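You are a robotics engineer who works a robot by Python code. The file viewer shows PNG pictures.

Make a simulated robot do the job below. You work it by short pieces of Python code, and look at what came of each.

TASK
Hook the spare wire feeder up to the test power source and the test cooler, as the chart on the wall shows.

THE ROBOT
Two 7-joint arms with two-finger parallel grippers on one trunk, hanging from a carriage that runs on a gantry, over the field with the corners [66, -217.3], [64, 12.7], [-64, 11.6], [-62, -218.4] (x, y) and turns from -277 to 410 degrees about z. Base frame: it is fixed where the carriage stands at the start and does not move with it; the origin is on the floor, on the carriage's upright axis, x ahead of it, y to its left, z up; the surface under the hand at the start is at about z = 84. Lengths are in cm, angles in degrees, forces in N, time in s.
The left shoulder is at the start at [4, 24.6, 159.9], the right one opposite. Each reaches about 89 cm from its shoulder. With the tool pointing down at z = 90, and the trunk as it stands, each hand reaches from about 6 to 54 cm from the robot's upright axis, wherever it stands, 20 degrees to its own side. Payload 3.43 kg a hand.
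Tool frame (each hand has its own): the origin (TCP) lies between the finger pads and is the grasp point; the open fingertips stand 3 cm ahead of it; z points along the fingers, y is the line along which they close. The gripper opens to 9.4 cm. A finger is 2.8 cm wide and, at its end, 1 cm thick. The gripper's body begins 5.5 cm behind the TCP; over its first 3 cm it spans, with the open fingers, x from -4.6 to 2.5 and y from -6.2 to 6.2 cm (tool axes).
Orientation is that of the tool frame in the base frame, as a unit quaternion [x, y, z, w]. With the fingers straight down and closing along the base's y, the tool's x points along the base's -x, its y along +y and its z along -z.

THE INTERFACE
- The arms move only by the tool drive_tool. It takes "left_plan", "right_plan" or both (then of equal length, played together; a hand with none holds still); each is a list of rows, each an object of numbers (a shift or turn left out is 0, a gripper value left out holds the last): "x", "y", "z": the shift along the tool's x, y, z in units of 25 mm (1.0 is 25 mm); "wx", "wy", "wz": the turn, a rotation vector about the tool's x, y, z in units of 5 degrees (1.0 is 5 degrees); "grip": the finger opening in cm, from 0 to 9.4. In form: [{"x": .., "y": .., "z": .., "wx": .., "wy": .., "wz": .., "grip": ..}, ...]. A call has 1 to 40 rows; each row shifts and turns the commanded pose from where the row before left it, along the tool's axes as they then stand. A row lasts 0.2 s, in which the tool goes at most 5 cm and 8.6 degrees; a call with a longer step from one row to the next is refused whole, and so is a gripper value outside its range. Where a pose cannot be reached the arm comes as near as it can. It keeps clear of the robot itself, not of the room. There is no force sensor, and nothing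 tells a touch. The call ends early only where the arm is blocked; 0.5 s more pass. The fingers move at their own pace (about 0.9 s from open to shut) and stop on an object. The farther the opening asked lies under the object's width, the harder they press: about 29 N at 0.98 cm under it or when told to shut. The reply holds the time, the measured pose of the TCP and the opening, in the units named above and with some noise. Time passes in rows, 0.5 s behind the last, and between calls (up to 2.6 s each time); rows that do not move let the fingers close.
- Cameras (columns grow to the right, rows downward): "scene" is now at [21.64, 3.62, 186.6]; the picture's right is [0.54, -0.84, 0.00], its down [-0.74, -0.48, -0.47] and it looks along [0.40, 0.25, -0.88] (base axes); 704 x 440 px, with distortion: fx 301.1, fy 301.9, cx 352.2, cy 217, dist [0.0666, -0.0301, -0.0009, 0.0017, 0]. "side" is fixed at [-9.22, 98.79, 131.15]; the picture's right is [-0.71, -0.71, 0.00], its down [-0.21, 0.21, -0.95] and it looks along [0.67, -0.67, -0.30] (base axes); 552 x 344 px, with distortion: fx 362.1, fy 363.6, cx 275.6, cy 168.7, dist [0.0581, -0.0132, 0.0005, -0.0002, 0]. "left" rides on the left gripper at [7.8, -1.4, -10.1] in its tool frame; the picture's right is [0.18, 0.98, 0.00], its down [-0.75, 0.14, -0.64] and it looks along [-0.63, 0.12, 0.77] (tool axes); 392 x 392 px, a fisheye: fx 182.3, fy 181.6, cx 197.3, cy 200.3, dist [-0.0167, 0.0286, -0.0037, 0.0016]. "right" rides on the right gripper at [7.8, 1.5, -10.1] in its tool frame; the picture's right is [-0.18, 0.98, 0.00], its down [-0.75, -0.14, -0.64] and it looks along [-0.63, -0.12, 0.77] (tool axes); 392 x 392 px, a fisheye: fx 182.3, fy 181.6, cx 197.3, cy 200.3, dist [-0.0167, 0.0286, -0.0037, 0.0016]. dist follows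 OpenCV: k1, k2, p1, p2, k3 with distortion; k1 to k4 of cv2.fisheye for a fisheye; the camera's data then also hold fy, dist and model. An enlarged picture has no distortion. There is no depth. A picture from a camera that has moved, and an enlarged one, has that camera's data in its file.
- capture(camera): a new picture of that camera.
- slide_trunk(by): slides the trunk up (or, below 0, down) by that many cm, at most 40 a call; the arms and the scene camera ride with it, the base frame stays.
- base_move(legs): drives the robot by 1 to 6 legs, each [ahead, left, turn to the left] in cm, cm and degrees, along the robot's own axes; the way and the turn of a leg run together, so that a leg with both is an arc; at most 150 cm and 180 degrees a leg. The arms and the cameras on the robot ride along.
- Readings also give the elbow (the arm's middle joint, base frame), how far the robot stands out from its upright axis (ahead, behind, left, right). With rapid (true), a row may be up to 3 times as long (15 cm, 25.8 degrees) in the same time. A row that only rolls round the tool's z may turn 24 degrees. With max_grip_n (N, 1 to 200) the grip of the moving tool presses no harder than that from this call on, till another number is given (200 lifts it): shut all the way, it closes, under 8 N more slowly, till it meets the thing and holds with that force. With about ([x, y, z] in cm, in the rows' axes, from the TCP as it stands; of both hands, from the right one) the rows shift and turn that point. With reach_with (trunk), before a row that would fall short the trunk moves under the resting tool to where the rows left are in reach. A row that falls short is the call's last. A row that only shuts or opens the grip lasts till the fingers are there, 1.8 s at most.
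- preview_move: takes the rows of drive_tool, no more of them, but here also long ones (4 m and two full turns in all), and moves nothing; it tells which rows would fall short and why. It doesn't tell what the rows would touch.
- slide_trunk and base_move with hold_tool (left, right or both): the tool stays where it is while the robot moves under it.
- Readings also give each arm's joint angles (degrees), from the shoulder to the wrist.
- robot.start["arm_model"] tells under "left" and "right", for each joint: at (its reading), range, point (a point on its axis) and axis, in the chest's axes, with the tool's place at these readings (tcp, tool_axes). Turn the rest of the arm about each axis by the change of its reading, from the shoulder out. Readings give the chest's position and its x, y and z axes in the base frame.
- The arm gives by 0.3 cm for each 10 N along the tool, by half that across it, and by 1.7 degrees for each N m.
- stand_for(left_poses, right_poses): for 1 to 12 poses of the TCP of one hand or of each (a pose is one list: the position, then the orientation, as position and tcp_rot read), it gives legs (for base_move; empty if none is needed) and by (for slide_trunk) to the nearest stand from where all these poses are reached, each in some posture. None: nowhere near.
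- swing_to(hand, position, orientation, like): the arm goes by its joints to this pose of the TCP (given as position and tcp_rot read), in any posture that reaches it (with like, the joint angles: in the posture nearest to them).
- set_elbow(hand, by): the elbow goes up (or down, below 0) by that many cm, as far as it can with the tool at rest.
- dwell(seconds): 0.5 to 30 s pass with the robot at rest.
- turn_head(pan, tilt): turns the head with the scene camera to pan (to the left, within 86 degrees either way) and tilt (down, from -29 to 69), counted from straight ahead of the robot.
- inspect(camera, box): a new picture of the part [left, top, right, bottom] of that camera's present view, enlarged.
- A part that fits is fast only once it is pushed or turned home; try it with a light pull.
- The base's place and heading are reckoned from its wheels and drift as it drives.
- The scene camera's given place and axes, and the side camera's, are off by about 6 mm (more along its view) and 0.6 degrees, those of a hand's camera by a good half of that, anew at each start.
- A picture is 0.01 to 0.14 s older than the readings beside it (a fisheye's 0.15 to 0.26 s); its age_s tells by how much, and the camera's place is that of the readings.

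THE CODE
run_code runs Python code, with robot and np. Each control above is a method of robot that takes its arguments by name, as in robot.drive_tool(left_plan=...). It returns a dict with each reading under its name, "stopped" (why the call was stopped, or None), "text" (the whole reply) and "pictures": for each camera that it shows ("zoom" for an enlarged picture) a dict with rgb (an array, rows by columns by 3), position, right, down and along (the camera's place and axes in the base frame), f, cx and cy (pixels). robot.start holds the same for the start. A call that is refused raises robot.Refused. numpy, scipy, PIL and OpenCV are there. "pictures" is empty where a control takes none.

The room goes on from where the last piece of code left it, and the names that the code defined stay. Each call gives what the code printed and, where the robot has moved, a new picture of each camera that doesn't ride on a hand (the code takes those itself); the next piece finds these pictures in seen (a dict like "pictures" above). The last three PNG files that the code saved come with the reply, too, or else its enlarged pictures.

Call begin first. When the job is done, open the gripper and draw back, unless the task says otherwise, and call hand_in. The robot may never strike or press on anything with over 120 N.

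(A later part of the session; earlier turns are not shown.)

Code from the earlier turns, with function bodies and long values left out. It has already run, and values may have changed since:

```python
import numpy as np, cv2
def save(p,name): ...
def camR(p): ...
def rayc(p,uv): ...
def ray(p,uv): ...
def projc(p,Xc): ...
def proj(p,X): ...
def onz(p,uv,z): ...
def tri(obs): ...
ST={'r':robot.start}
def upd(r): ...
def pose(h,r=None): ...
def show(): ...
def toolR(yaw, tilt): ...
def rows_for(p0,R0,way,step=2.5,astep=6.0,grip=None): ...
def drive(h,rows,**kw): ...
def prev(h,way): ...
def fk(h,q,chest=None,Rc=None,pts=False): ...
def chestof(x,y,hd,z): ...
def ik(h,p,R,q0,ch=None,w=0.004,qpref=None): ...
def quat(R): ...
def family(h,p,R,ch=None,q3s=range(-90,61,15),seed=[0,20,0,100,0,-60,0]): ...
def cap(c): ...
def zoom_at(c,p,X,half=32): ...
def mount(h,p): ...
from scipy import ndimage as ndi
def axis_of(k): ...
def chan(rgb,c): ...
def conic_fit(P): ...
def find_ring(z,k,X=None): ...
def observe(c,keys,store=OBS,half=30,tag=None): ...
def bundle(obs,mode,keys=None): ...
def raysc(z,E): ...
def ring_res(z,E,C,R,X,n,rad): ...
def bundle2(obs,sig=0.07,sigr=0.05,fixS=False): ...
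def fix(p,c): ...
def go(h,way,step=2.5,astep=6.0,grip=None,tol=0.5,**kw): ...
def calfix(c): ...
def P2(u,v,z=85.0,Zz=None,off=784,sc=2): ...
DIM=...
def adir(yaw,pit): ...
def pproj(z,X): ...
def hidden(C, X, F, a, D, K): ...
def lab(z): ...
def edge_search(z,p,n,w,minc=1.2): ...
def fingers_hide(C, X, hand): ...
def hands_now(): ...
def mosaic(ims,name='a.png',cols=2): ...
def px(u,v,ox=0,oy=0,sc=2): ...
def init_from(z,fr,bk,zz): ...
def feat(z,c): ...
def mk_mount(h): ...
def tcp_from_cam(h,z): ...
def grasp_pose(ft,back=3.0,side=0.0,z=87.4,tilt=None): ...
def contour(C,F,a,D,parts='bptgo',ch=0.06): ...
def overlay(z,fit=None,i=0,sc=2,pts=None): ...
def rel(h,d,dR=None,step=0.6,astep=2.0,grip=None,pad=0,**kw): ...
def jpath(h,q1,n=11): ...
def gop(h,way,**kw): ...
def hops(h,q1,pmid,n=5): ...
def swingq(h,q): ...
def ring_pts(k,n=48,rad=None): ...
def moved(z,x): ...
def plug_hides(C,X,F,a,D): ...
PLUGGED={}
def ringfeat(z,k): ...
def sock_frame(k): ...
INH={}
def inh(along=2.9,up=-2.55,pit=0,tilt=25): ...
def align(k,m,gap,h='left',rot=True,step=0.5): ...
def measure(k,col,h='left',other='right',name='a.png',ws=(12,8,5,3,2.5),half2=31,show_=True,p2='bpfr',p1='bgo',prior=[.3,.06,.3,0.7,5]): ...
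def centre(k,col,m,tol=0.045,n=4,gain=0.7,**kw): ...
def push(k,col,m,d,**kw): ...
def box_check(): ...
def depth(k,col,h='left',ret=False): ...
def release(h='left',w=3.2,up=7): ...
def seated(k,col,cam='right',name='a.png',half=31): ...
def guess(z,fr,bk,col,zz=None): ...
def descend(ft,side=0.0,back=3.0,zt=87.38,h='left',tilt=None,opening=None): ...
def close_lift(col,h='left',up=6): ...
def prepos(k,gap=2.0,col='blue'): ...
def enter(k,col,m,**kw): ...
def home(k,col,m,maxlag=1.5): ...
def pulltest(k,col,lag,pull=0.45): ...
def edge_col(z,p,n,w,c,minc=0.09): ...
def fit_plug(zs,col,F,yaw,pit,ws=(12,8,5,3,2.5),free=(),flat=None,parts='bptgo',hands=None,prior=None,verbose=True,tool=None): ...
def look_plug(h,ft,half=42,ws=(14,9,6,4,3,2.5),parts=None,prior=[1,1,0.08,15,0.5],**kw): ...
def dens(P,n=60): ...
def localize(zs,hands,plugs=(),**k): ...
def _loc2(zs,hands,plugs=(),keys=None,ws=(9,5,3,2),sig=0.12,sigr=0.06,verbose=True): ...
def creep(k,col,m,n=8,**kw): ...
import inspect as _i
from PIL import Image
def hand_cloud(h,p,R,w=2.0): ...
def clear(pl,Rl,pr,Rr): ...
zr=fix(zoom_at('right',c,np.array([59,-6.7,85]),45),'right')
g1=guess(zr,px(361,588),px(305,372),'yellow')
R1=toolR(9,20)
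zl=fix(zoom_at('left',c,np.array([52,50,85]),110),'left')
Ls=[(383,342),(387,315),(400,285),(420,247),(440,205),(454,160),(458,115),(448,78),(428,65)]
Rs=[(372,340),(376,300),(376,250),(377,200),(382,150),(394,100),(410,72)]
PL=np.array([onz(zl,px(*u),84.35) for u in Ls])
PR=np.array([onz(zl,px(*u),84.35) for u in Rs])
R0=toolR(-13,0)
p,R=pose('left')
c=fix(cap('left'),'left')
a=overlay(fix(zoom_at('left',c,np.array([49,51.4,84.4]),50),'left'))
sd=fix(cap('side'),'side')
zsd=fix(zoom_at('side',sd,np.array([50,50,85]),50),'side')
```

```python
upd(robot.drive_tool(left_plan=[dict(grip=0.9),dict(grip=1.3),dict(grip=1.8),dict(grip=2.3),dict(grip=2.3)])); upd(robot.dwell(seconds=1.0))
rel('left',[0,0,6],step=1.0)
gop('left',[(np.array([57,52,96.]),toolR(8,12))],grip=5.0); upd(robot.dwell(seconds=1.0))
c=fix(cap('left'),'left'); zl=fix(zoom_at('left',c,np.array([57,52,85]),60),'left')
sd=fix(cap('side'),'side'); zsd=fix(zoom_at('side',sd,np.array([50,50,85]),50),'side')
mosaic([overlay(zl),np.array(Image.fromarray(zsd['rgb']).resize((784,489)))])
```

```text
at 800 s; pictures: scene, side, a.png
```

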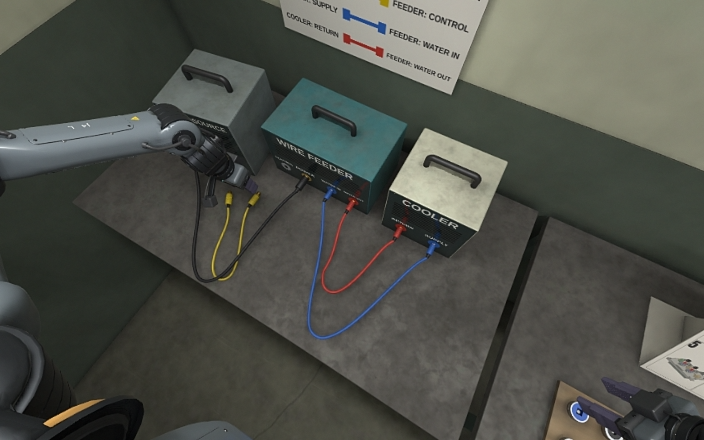

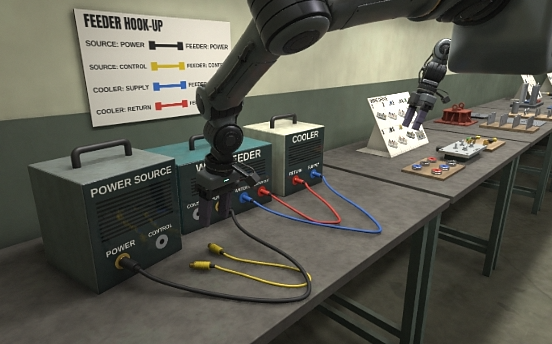

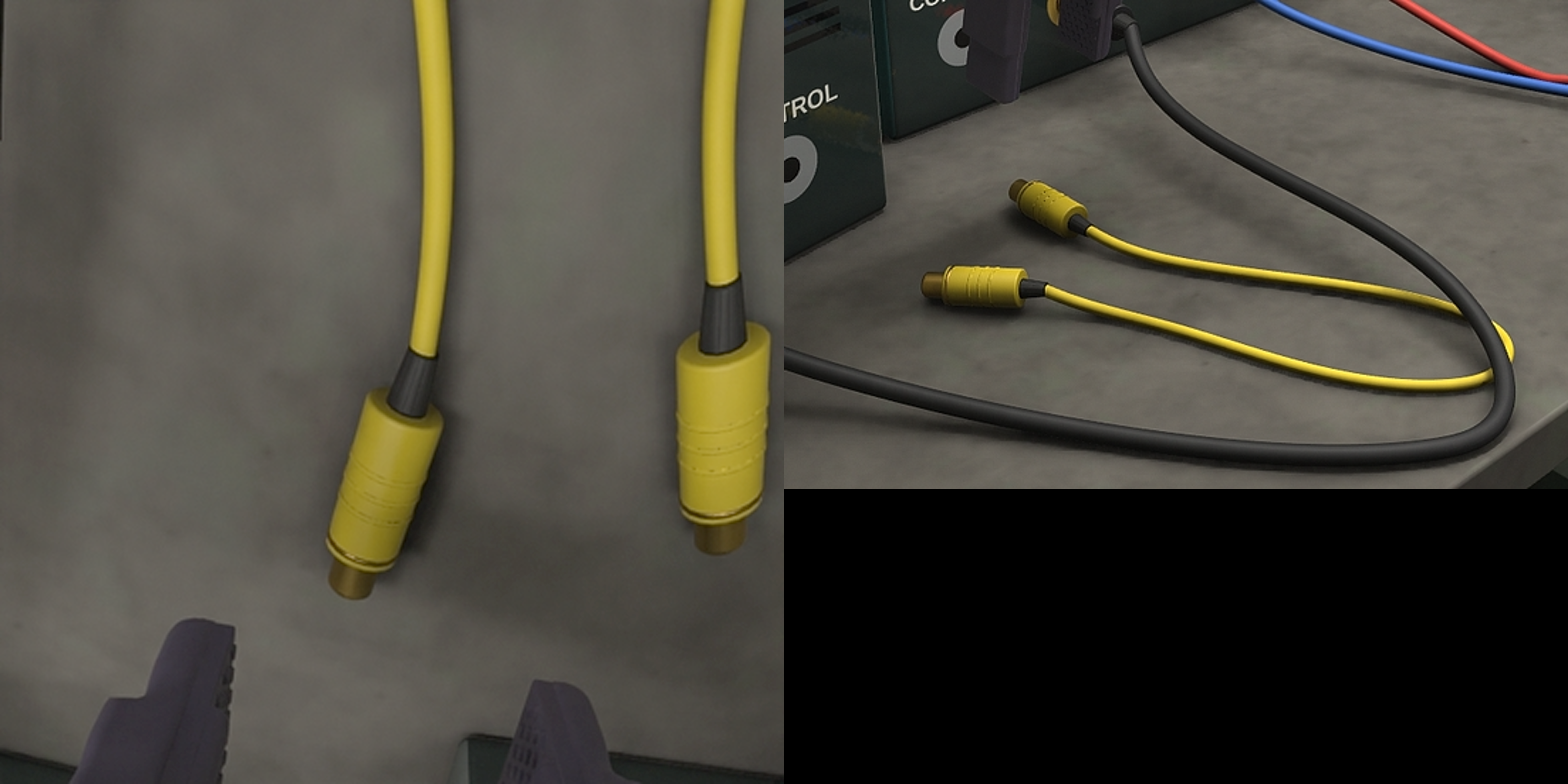

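```python
gA=guess(zl,px(360,546),px(408,408),'yellow'); gB=guess(zl,px(721,506),px(723,345),'yellow')
z2=fix(zoom_at('side',sd,gB['F']-gB['a']*1.5,28),'side'); print(z2['rgb'].shape)
Image.fromarray(z2['rgb']).resize((z2['rgb'].shape[1]*2,z2['rgb'].shape[0]*2),Image.LANCZOS).save('a.png')
```

```text
guess [59.14 51.97 84.9 ] 0.1 3.52
guess [55.25 59.69 84.9 ] 34.7 3.61
(347, 552, 3)
at 800 s; pictures: a.png
```

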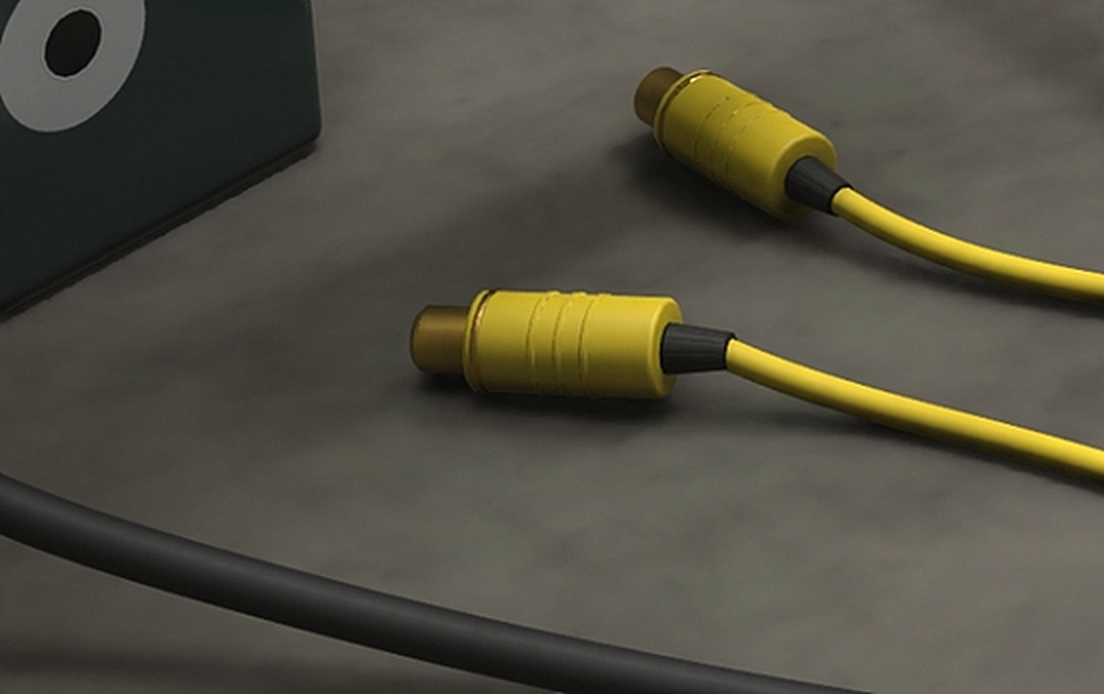

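```python
DIM['yellow']['sg']=0.04
zB=fix(zoom_at('left',c,gB['F']-gB['a']*1.5,30),'left'); zA=fix(zoom_at('left',c,gA['F']-gA['a']*1.5,30),'left')
fB=fit_plug([zB],'yellow',gB['F'],gB['yaw'],0,ws=(12,8,5,3,2.5),prior=[1,1,0.03,15,0.2],parts='bptgo',free=('L','Lp','rp'))
fA=fit_plug([zA],'yellow',gA['F'],gA['yaw'],0,ws=(12,8,5,3,2.5),prior=[1,1,0.03,15,0.2],parts='bptgo',free=('L','Lp','rp'))
z2['parts']='bptfor'
fS=fit_plug([z2],'yellow',fB['F'],fB['yaw'],0,ws=(10,6,4,3,2.5),prior=[0.5,0.5,0.5,0.5,3],free=('L','Lp','rp','r','rb'))
mosaic([overlay(zA,fA),overlay(zB,fB),overlay(z2,fS)[:,200:984]])
```

```text
yellow F [55.18 59.61 84.92] yaw 34.7 pit -0.0 {'L': 3.552, 'Lp': 1.045, 'rp': 0.585} n [73] inl 63 med 0.36
yellow F [59.1  52.02 84.92] yaw 1.6 pit -0.0 {'L': 3.511, 'Lp': 1.236, 'rp': 0.591} n [75] inl 53 med 0.28
yellow F [55.18 59.64 84.91] yaw 34.9 pit -4.1 {'L': 3.674, 'Lp': 1.069, 'rp': 0.584, 'r': 0.919, 'rb': 0.264} n [81] inl 77 med 0.23
at 800 s; pictures: a.png
```

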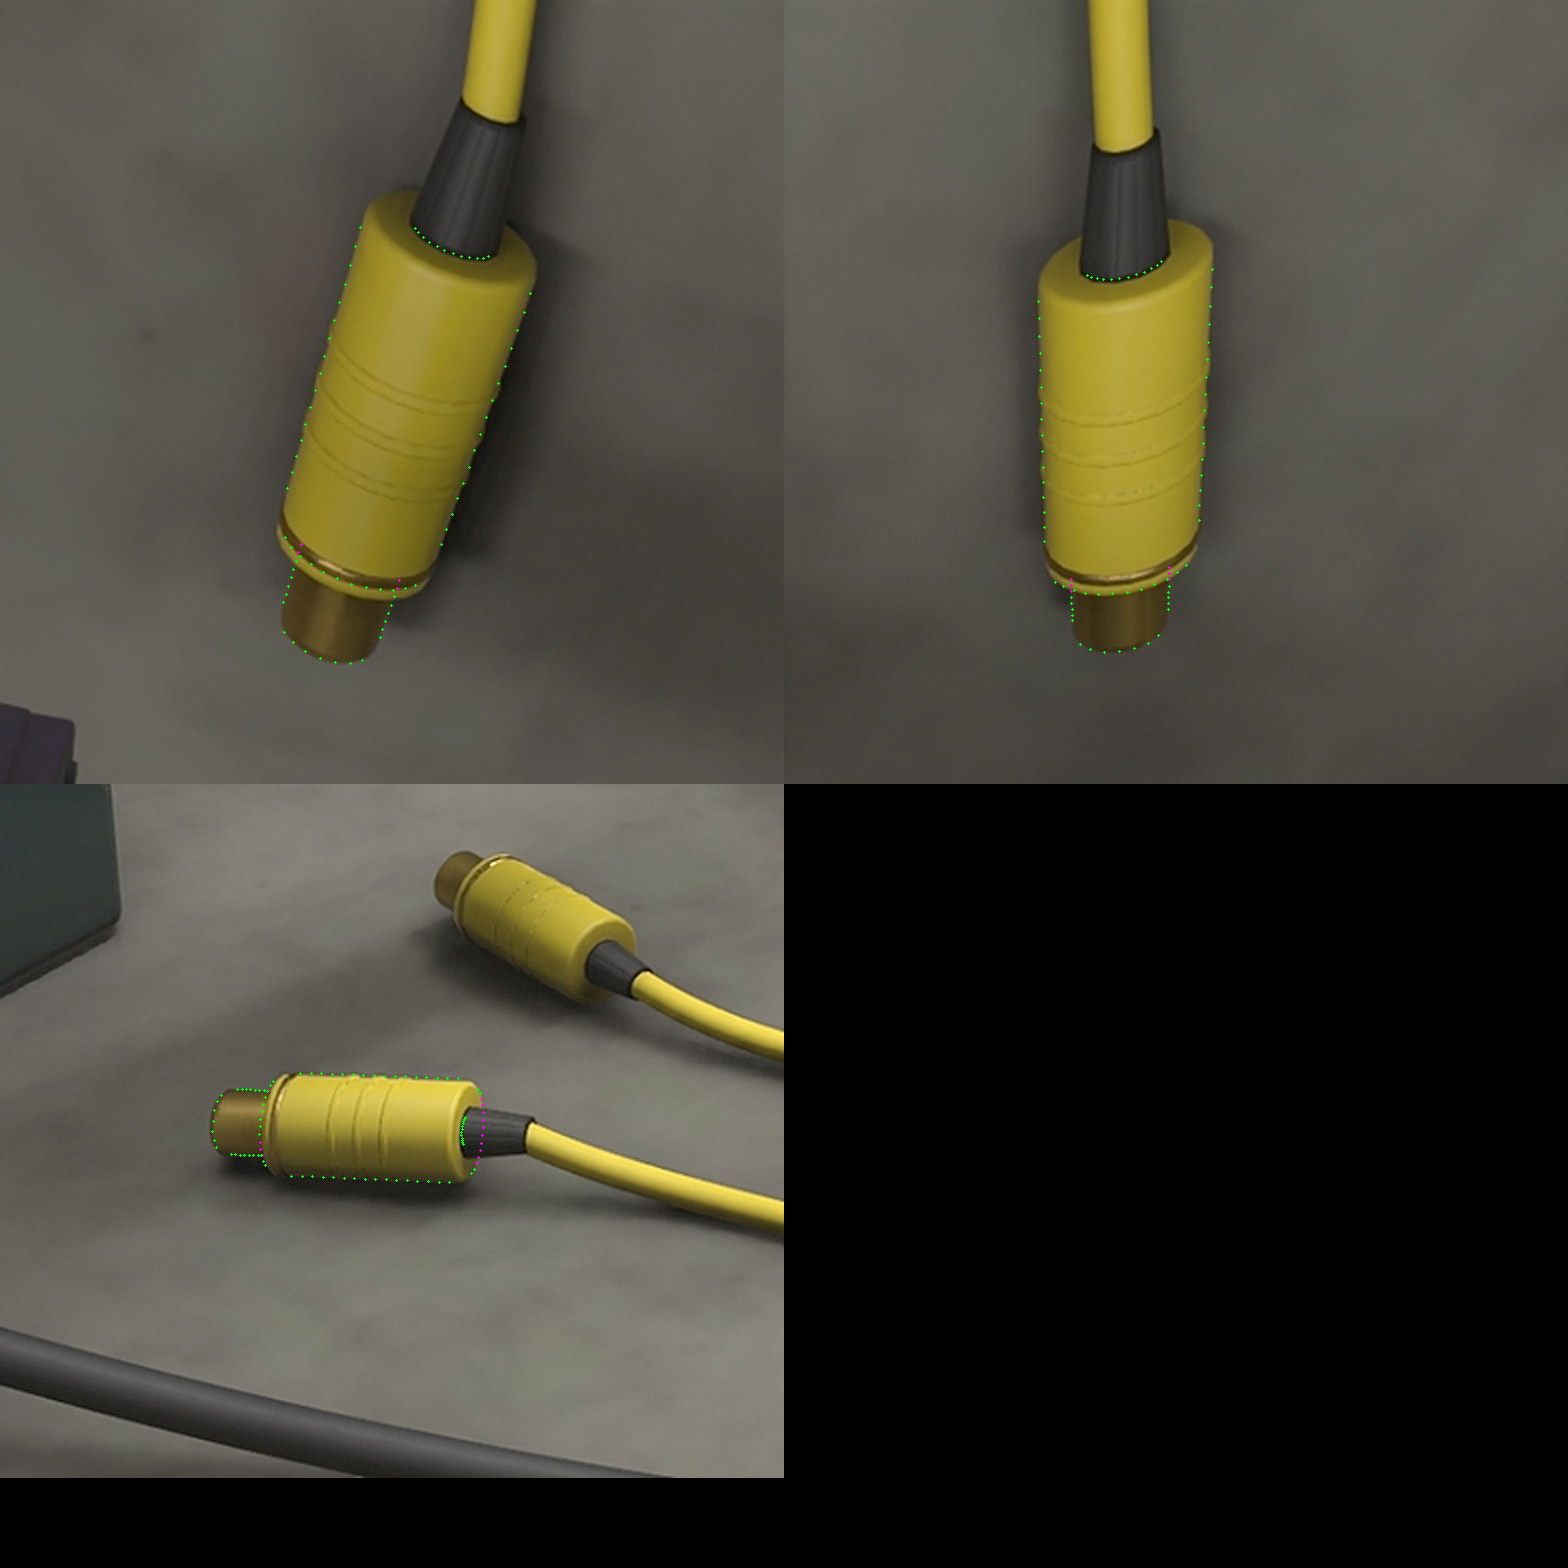

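```python
def samp(z,uv): 
    u,v=px(*uv); a=z['rgb'][int(v)-1:int(v)+2,int(u)-1:int(u)+2].reshape(-1,3).mean(0); return np.round(a).tolist(),round(a[1]/a[0],2)
print('left',[samp(zA,u) for u in [(400,330),(480,400),(340,500),(330,630),(370,620),(310,560),(400,582)]])
print('right',[samp(zr,u) for u in [(330,450),(280,480),(480,560),(370,635),(480,620),(340,606)]])
print('side',[samp(z2,u) for u in [(620,320),(620,385),(440,340),(440,365)]])
```

```text
left [([143.0, 124.0, 40.0], np.float64(0.87)), ([90.0, 76.0, 12.0], np.float64(0.85)), ([126.0, 109.0, 24.0], np.float64(0.86)), ([72.0, 57.0, 23.0], np.float64(0.79)), ([34.0, 27.0, 9.0], np.float64(0.79)), ([53.0, 39.0, 6.0], np.float64(0.73)), ([46.0, 37.0, 7.0], np.float64(0.79))]
right [([165.0, 142.0, 36.0], np.float64(0.86)), ([154.0, 132.0, 28.0], np.float64(0.86)), ([166.0, 141.0, 32.0], np.float64(0.85)), ([100.0, 78.0, 30.0], np.float64(0.78)), ([93.0, 73.0, 28.0], np.float64(0.78)), ([150.0, 124.0, 43.0], np.float64(0.82))]
side [([213.0, 187.0, 68.0], np.float64(0.88)), ([57.0, 48.0, 17.0], np.float64(0.85)), ([84.0, 67.0, 25.0], np.float64(0.8)), ([43.0, 33.0, 15.0], np.float64(0.78))]
at 800 s; pictures: none, as the robot has not moved
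```

```python
_feat0=globals().get('_feat0',feat)
def feat(z,c):
    if c=='lemon':
        if 'ft_lemon' not in z:
            a=np.dstack([ndi.gaussian_filter(z['rgb'][...,i].astype(float),0.8) for i in range(3)]); R,G,B=a[...,0],a[...,1],a[...,2]; S=R+G+B+25
            z['ft_lemon']=np.clip(((R+G)/2-B)/S,0.02,0.25)/0.23*np.clip((G/(R+0.5)-0.795)/0.055,0,1)
        return z['ft_lemon']
    return _feat0(z,c)
src=_i.getsource(fit_plug).replace("if col=='yellow' and k in 'gpt': c='black'","if col=='yellow' and k in 'gf': c='lemon'\n                if col=='yellow' and k in 'pt': c='black'")
FITSRC=src; exec(src,globals())
src=_i.getsource(depth).replace("e,ok=edge_col(z,p,n,9,col)","e,ok=edge_col(z,p,n,9,'lemon' if col=='yellow' else col)"); exec(src,globals())
DIM['yellow'].update(r=0.9,L=3.6,rp=0.575,Lp=1.05,rb=0.43,sg=0.28)
fB=fit_plug([zB],'yellow',gB['F'],gB['yaw'],0,ws=(12,8,5,3,2.5),prior=[1,1,0.1,15,3],parts='bptgo',free=('sg',))
fA=fit_plug([zA],'yellow',gA['F'],gA['yaw'],0,ws=(12,8,5,3,2.5),prior=[1,1,0.1,15,3],parts='bptgo',free=('sg',))
f1=fit_plug([zr],'yellow',g1['F'],g1['yaw'],0,ws=(12,8,5,3,2.5),prior=[1,1,0.1,15,3],parts='bptgo',free=('sg',))
lm=lambda z:np.repeat(np.array(Image.fromarray((np.clip(feat(z,'lemon'),0,1)*255).astype(np.uint8)).resize((784,784)))[...,None],3,2)
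mosaic([overlay(zA,fA),lm(zA),overlay(zr,f1),lm(zr)])
```

```text
yellow F [55.12 59.53 85.08] yaw 35.1 pit -2.1 {'sg': 0.059} n [73] inl 67 med 0.14
yellow F [59.11 51.99 85.19] yaw 1.5 pit 1.0 {'sg': 0.357} n [73] inl 66 med 0.32
yellow F [61.08 -8.29 84.93] yaw -14.0 pit 1.8 {'sg': 0.044} n [62] inl 56 med 0.34
at 800 s; pictures: a.png
```

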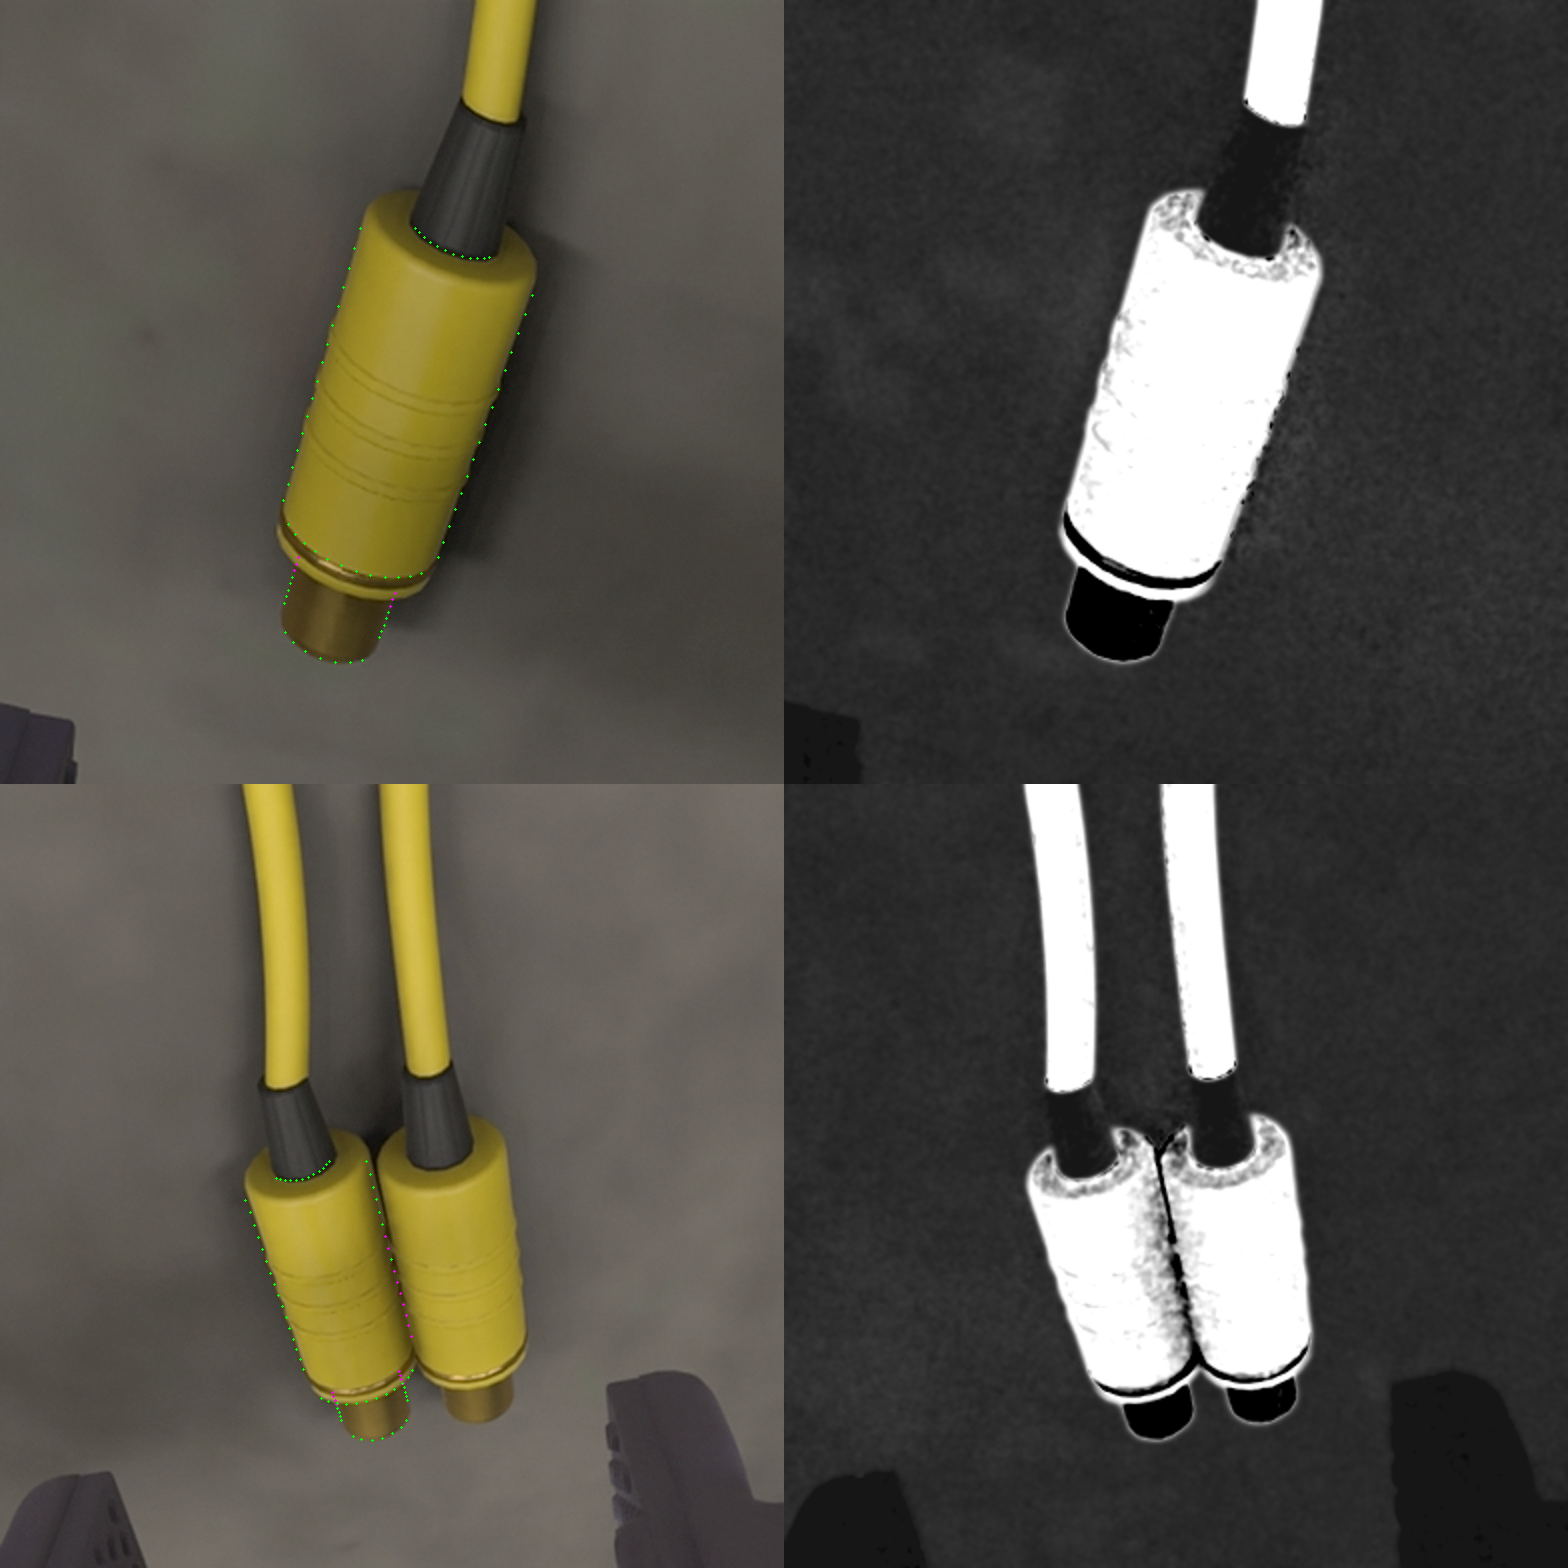

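```python
def feat(z,c):
    if c=='lemon':
        if 'ft_lemon2' not in z:
            a=np.dstack([ndi.gaussian_filter(z['rgb'][...,i].astype(float),0.8) for i in range(3)]); R,G,B=a[...,0],a[...,1],a[...,2]; S=R+G+B+25
            v=np.clip(((R+G)/2-B)/S,0.02,0.28)/0.26*np.clip((G/(R+0.5)-0.79)/0.055,0,1)
            z['ft_lemon2']=cv2.morphologyEx(v.astype(np.float32),cv2.MORPH_CLOSE,cv2.getStructuringElement(cv2.MORPH_ELLIPSE,(9,9)))
        return z['ft_lemon2']
    return _feat0(z,c)
import cv2
DIM['yellow']['sg']=0.05
fA=fit_plug([zA],'yellow',gA['F'],gA['yaw'],0,ws=(12,8,5,3,2.5),prior=[1,1,0.03,15,0.5],parts='bptgo')
_lp0=globals().get('_lp0',look_plug)
def look_plug(h,ft,**kw):
    if ft['col']=='yellow': kw.setdefault('parts','bptgo')
    return _lp0(h,ft,**kw)
ft=fA
a,b=descend(ft,0.0,3.1,zt=87.45,opening=3.5)
mosaic([a,b])
```

```text
yellow F [59.22 52.02 84.97] yaw 1.4 pit 1.2 {} n [73] inl 52 med 0.66
yellow F [59.15 52.04 85.15] yaw 1.4 pit 0.2 {} n [63] inl 55 med 0.54
correction [ 0.   -0.02 -2.36]
down at [56.1  51.77 87.48]
at 805 s; pictures: scene, side, a.png
```

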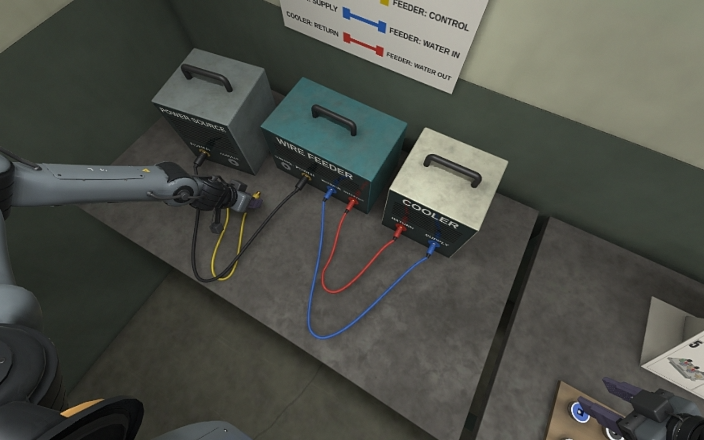

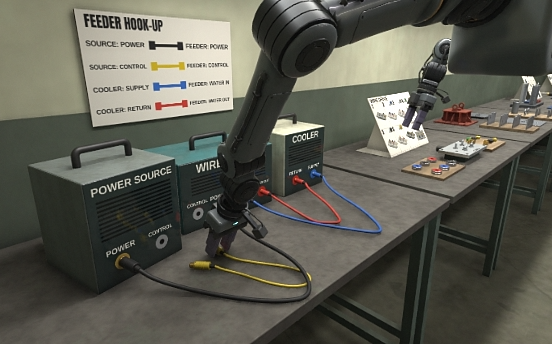

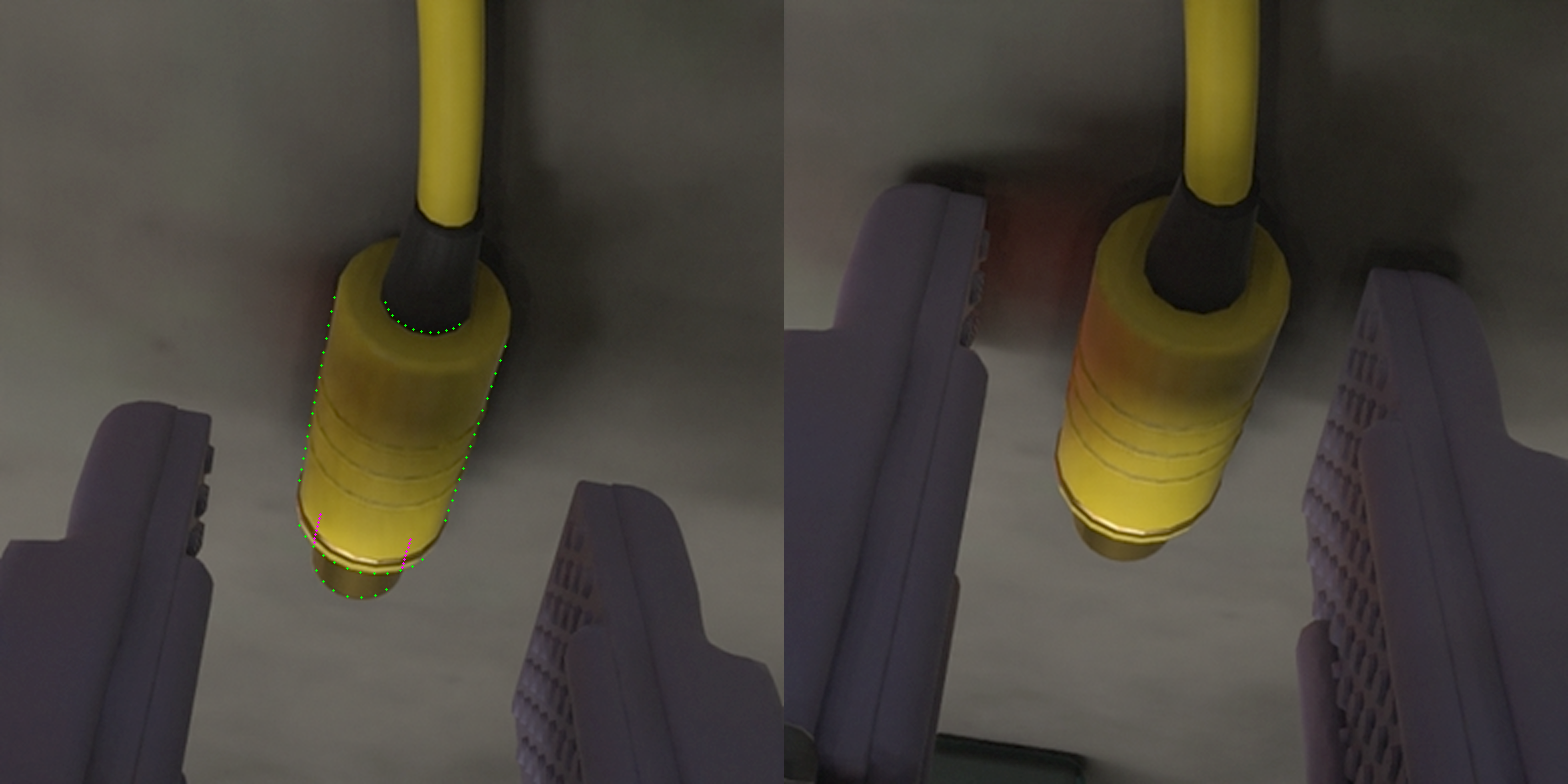

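```python
c_=close_lift('yellow',up=3.5)
INH.update(inh(3.1,-2.55,-0.5)); INH['F'][1]=-0.08
pp,RR=prepos('fC',2.5,'yellow'); print(pp)
gop('left',[(pp+[-3,0.5,0],RR),(pp,RR)],step=0.8,astep=3)
gop('right',[(np.array([54,-15,104.]),toolR(70,28)),(np.array([58,12,100.]),toolR(82,35)),(np.array([61,29,96.5]),toolR(82,35))],grip=9.4)
upd(robot.dwell(seconds=1.0)); print(clear(*pose('left'),*pose('right')),ST['r']['left_width'],ST['r']['chest position'])
m=measure('fC','yellow')
```

```text
width 1.68
width 1.68
[64.04 48.18 91.52]
(np.float64(9.6), array([59.5, 32.2, 94.9])) 1.68 [14.27, 1.48, 142.15]
yellow F [67.31 48.08 89.08] yaw 0.5 pit 0.5 {} n [27, 38] inl 52 med 0.52
TIP along,left,up [-2.35 -0.06  0.09] FACE [-3.4  -0.05  0.08] dyaw -0.1 pitch 0.5 | in tool F [-1.86 -0.08  3.69] a [-0.91 -0.    0.42]
at 820 s; pictures: scene, side, a.png
```

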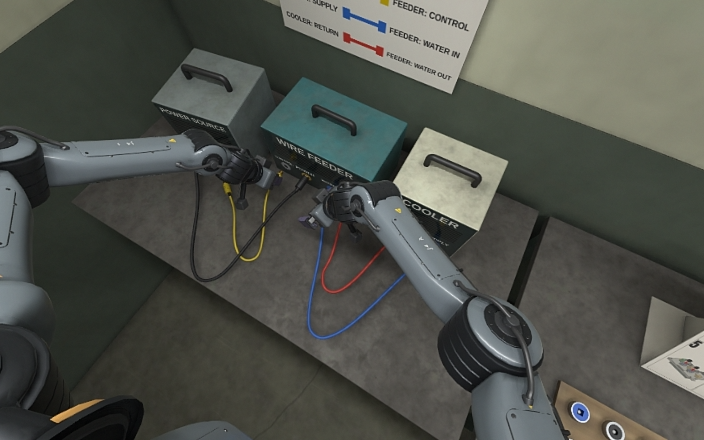

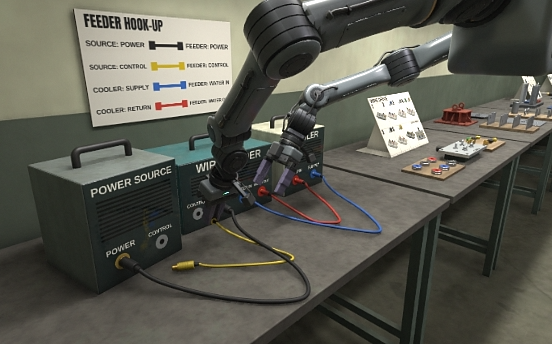

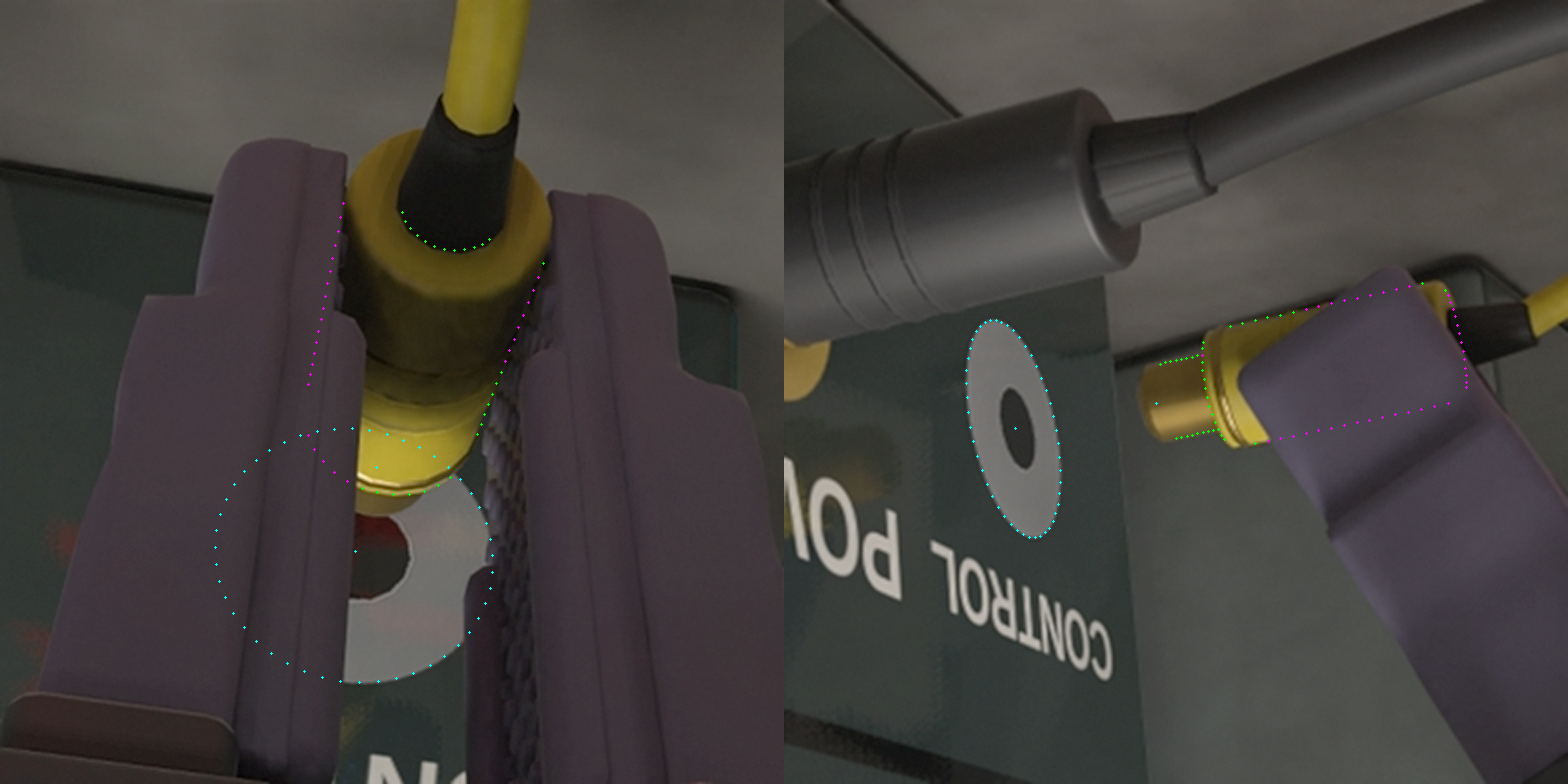

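```python
m=enter('fC','yellow',m)
```

```text
moved [ 1.67  0.07 -0.05] read [ 1.62  0.2  -0.21]
yellow F [68.93 48.21 88.96] yaw 0.5 pit 0.4 {} n [28, 37] inl 59 med 0.45
TIP along,left,up [-0.73  0.06 -0.03] FACE [-1.78  0.06 -0.04] dyaw -0.1 pitch 0.4 | in tool F [-1.85 -0.08  3.67] a [-0.91 -0.    0.42]
moved [ 0.43 -0.05  0.03] read [ 0.59 -0.08  0.09]
yellow F [69.39 48.17 88.96] yaw 0.4 pit 0.6 {} n [28, 37] inl 53 med 0.47
TIP along,left,up [-0.27  0.02 -0.03] FACE [-1.32  0.02 -0.04] dyaw -0.1 pitch 0.6 | in tool F [-1.87 -0.08  3.68] a [-0.91 -0.    0.42]
push 0.72 [ 0.62 -0.12  0.08]
yellow F [69.89 48.16 89.02] yaw 0.2 pit 0.2 {} n [28, 36] inl 56 med 0.32
TIP along,left,up [ 0.22 -0.01  0.03] FACE [-0.83  0.    0.02] dyaw -0.3 pitch 0.2 | in tool F [-1.87 -0.1   3.69] a [-0.91 -0.    0.42]
at 826 s; pictures: scene, side, a.png
```

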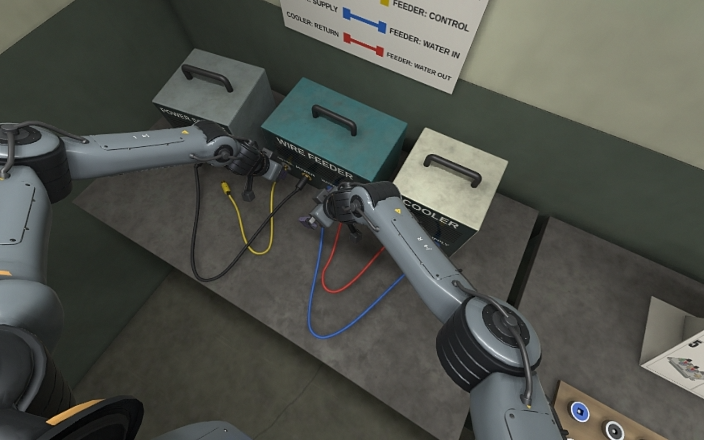

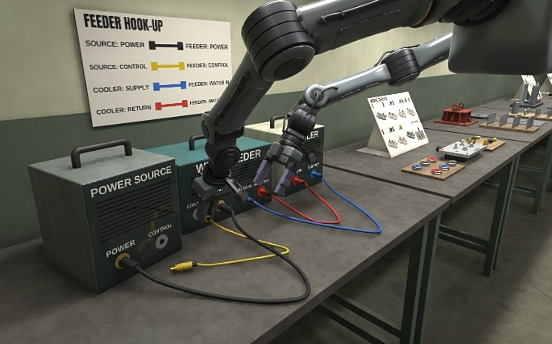

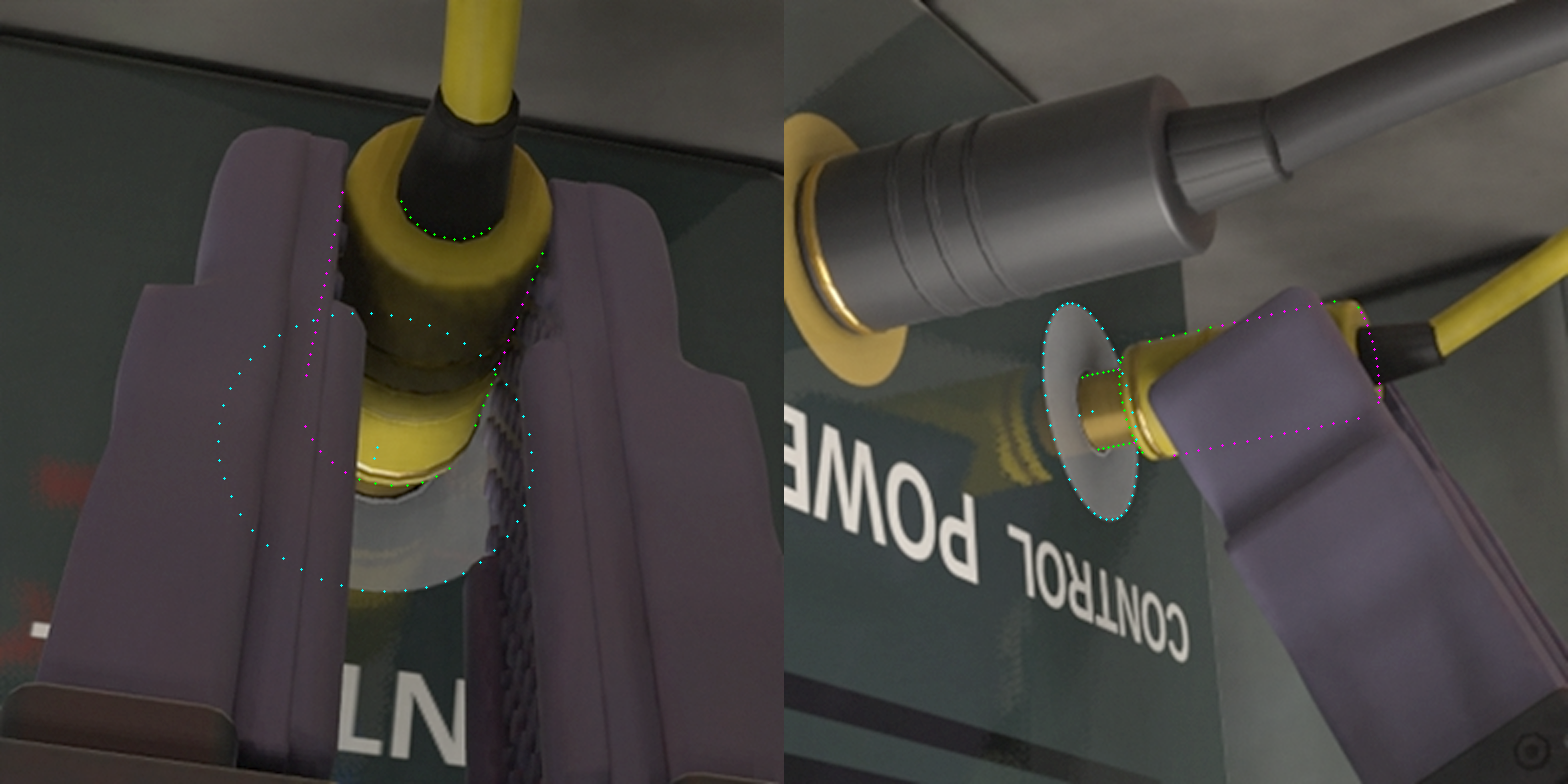

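```python
lag,ok=home('fC','yellow',m,maxlag=1.4); print(lag,ok)
if ok: print('held',pulltest('fC','yellow',lag))
mosaic([seated('fC','yellow')])
```

```text
face [-0.825, 0.001, 0.02] slip {'g': 0.014, 'o': 0.033} chest [14.26, 1.59, 142.37]
face [-0.559, -0.005, 0.015] slip {'g': 0.045, 'o': 0.037} chest [14.24, 1.59, 142.37]
   lag 0.33
face [-0.453, 0.004, 0.013] slip {'g': 0.022, 'o': 0.029} chest [14.16, 1.56, 142.29]
   lag 0.53
face [-0.351, -0.002, -0.021] slip {'g': 0.076, 'o': 0.027} chest [14.11, 1.56, 142.29]
   lag 0.73
face [0.049, 0.002, -0.022] slip {'g': 0.071, 'o': 0.029} chest [14.13, 1.55, 142.29]
   lag 0.63
face [0.051, 0.002, -0.028] slip {'g': 0.079, 'o': 0.02} chest [13.96, 1.58, 142.33]
0.7742202567746854 True
face [0.05, 0.002, -0.027] slip {'g': 0.081, 'o': 0.023} chest [13.96, 1.58, 142.33]
pulled: face [0.052, -0.008, -0.024] slip {'g': 0.074, 'o': 0.025} chest [14.39, 1.57, 142.4]
face [0.035, -0.0, -0.01] slip {'g': 0.073, 'o': 0.008} chest [14.21, 1.61, 142.45]
held True
fC face [ 0.04 -0.    0.03] pitch 0.1 n 20
at 835 s; pictures: scene, side, a.png
```

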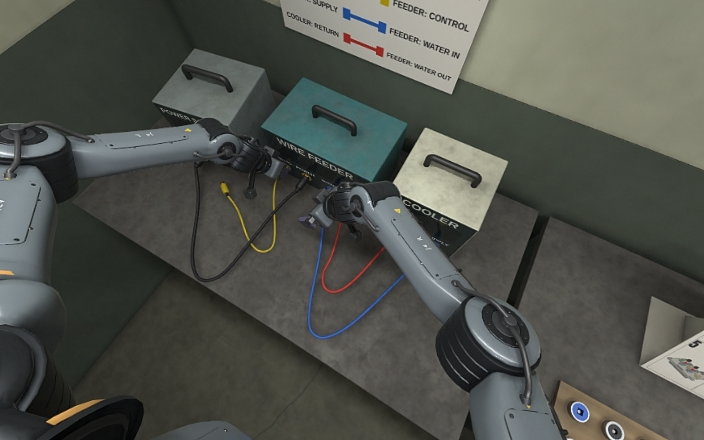

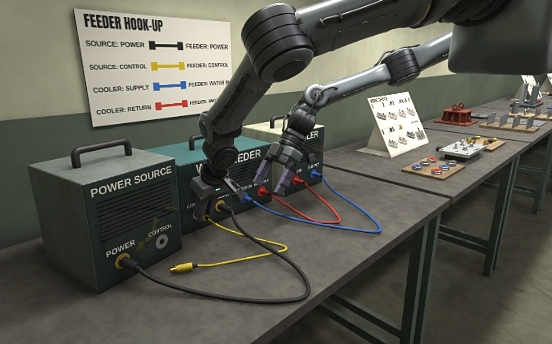

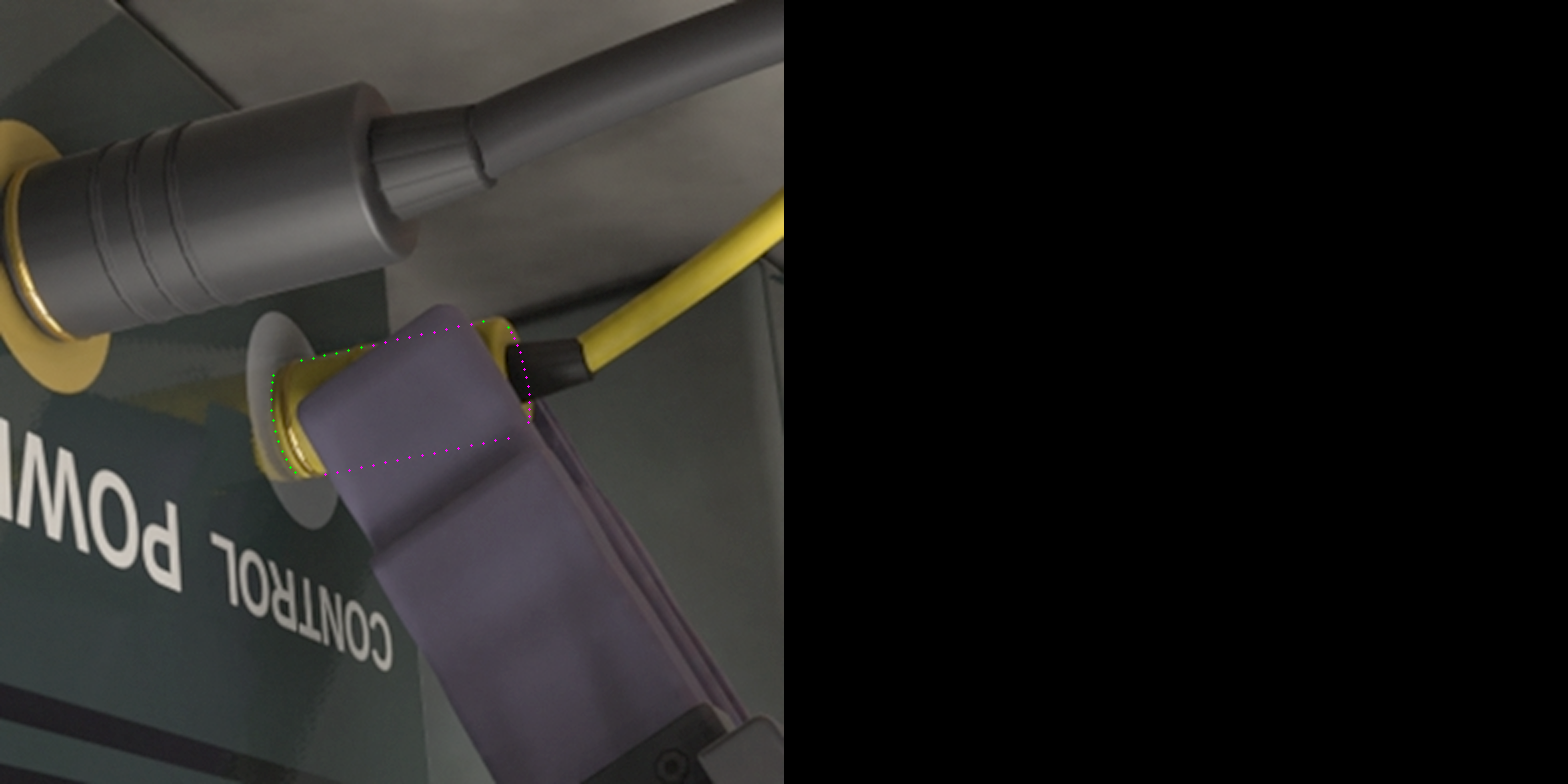

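```python
release('left',3.3,8); PLUGGED['fC']='yellow'
a=seated('fC','yellow')
gop('left',[(np.array([55,53,99.]),toolR(10,22))])
gop('right',[(np.array([54,24,101.]),toolR(82,38))])
upd(robot.dwell(seconds=0.5))
c=fix(cap('scene'),'scene'); zs=fix(zoom_at('scene',c,np.array([55,62,85]),40),'scene')
c=fix(cap('left'),'left'); zl=fix(zoom_at('left',c,np.array([55,62,85]),50),'left')
mosaic([a,overlay(zl)])
```

```text
fC face [ 0.03 -0.    0.05] pitch 0.1 n 46
at 843 s; pictures: scene, side, a.png
```

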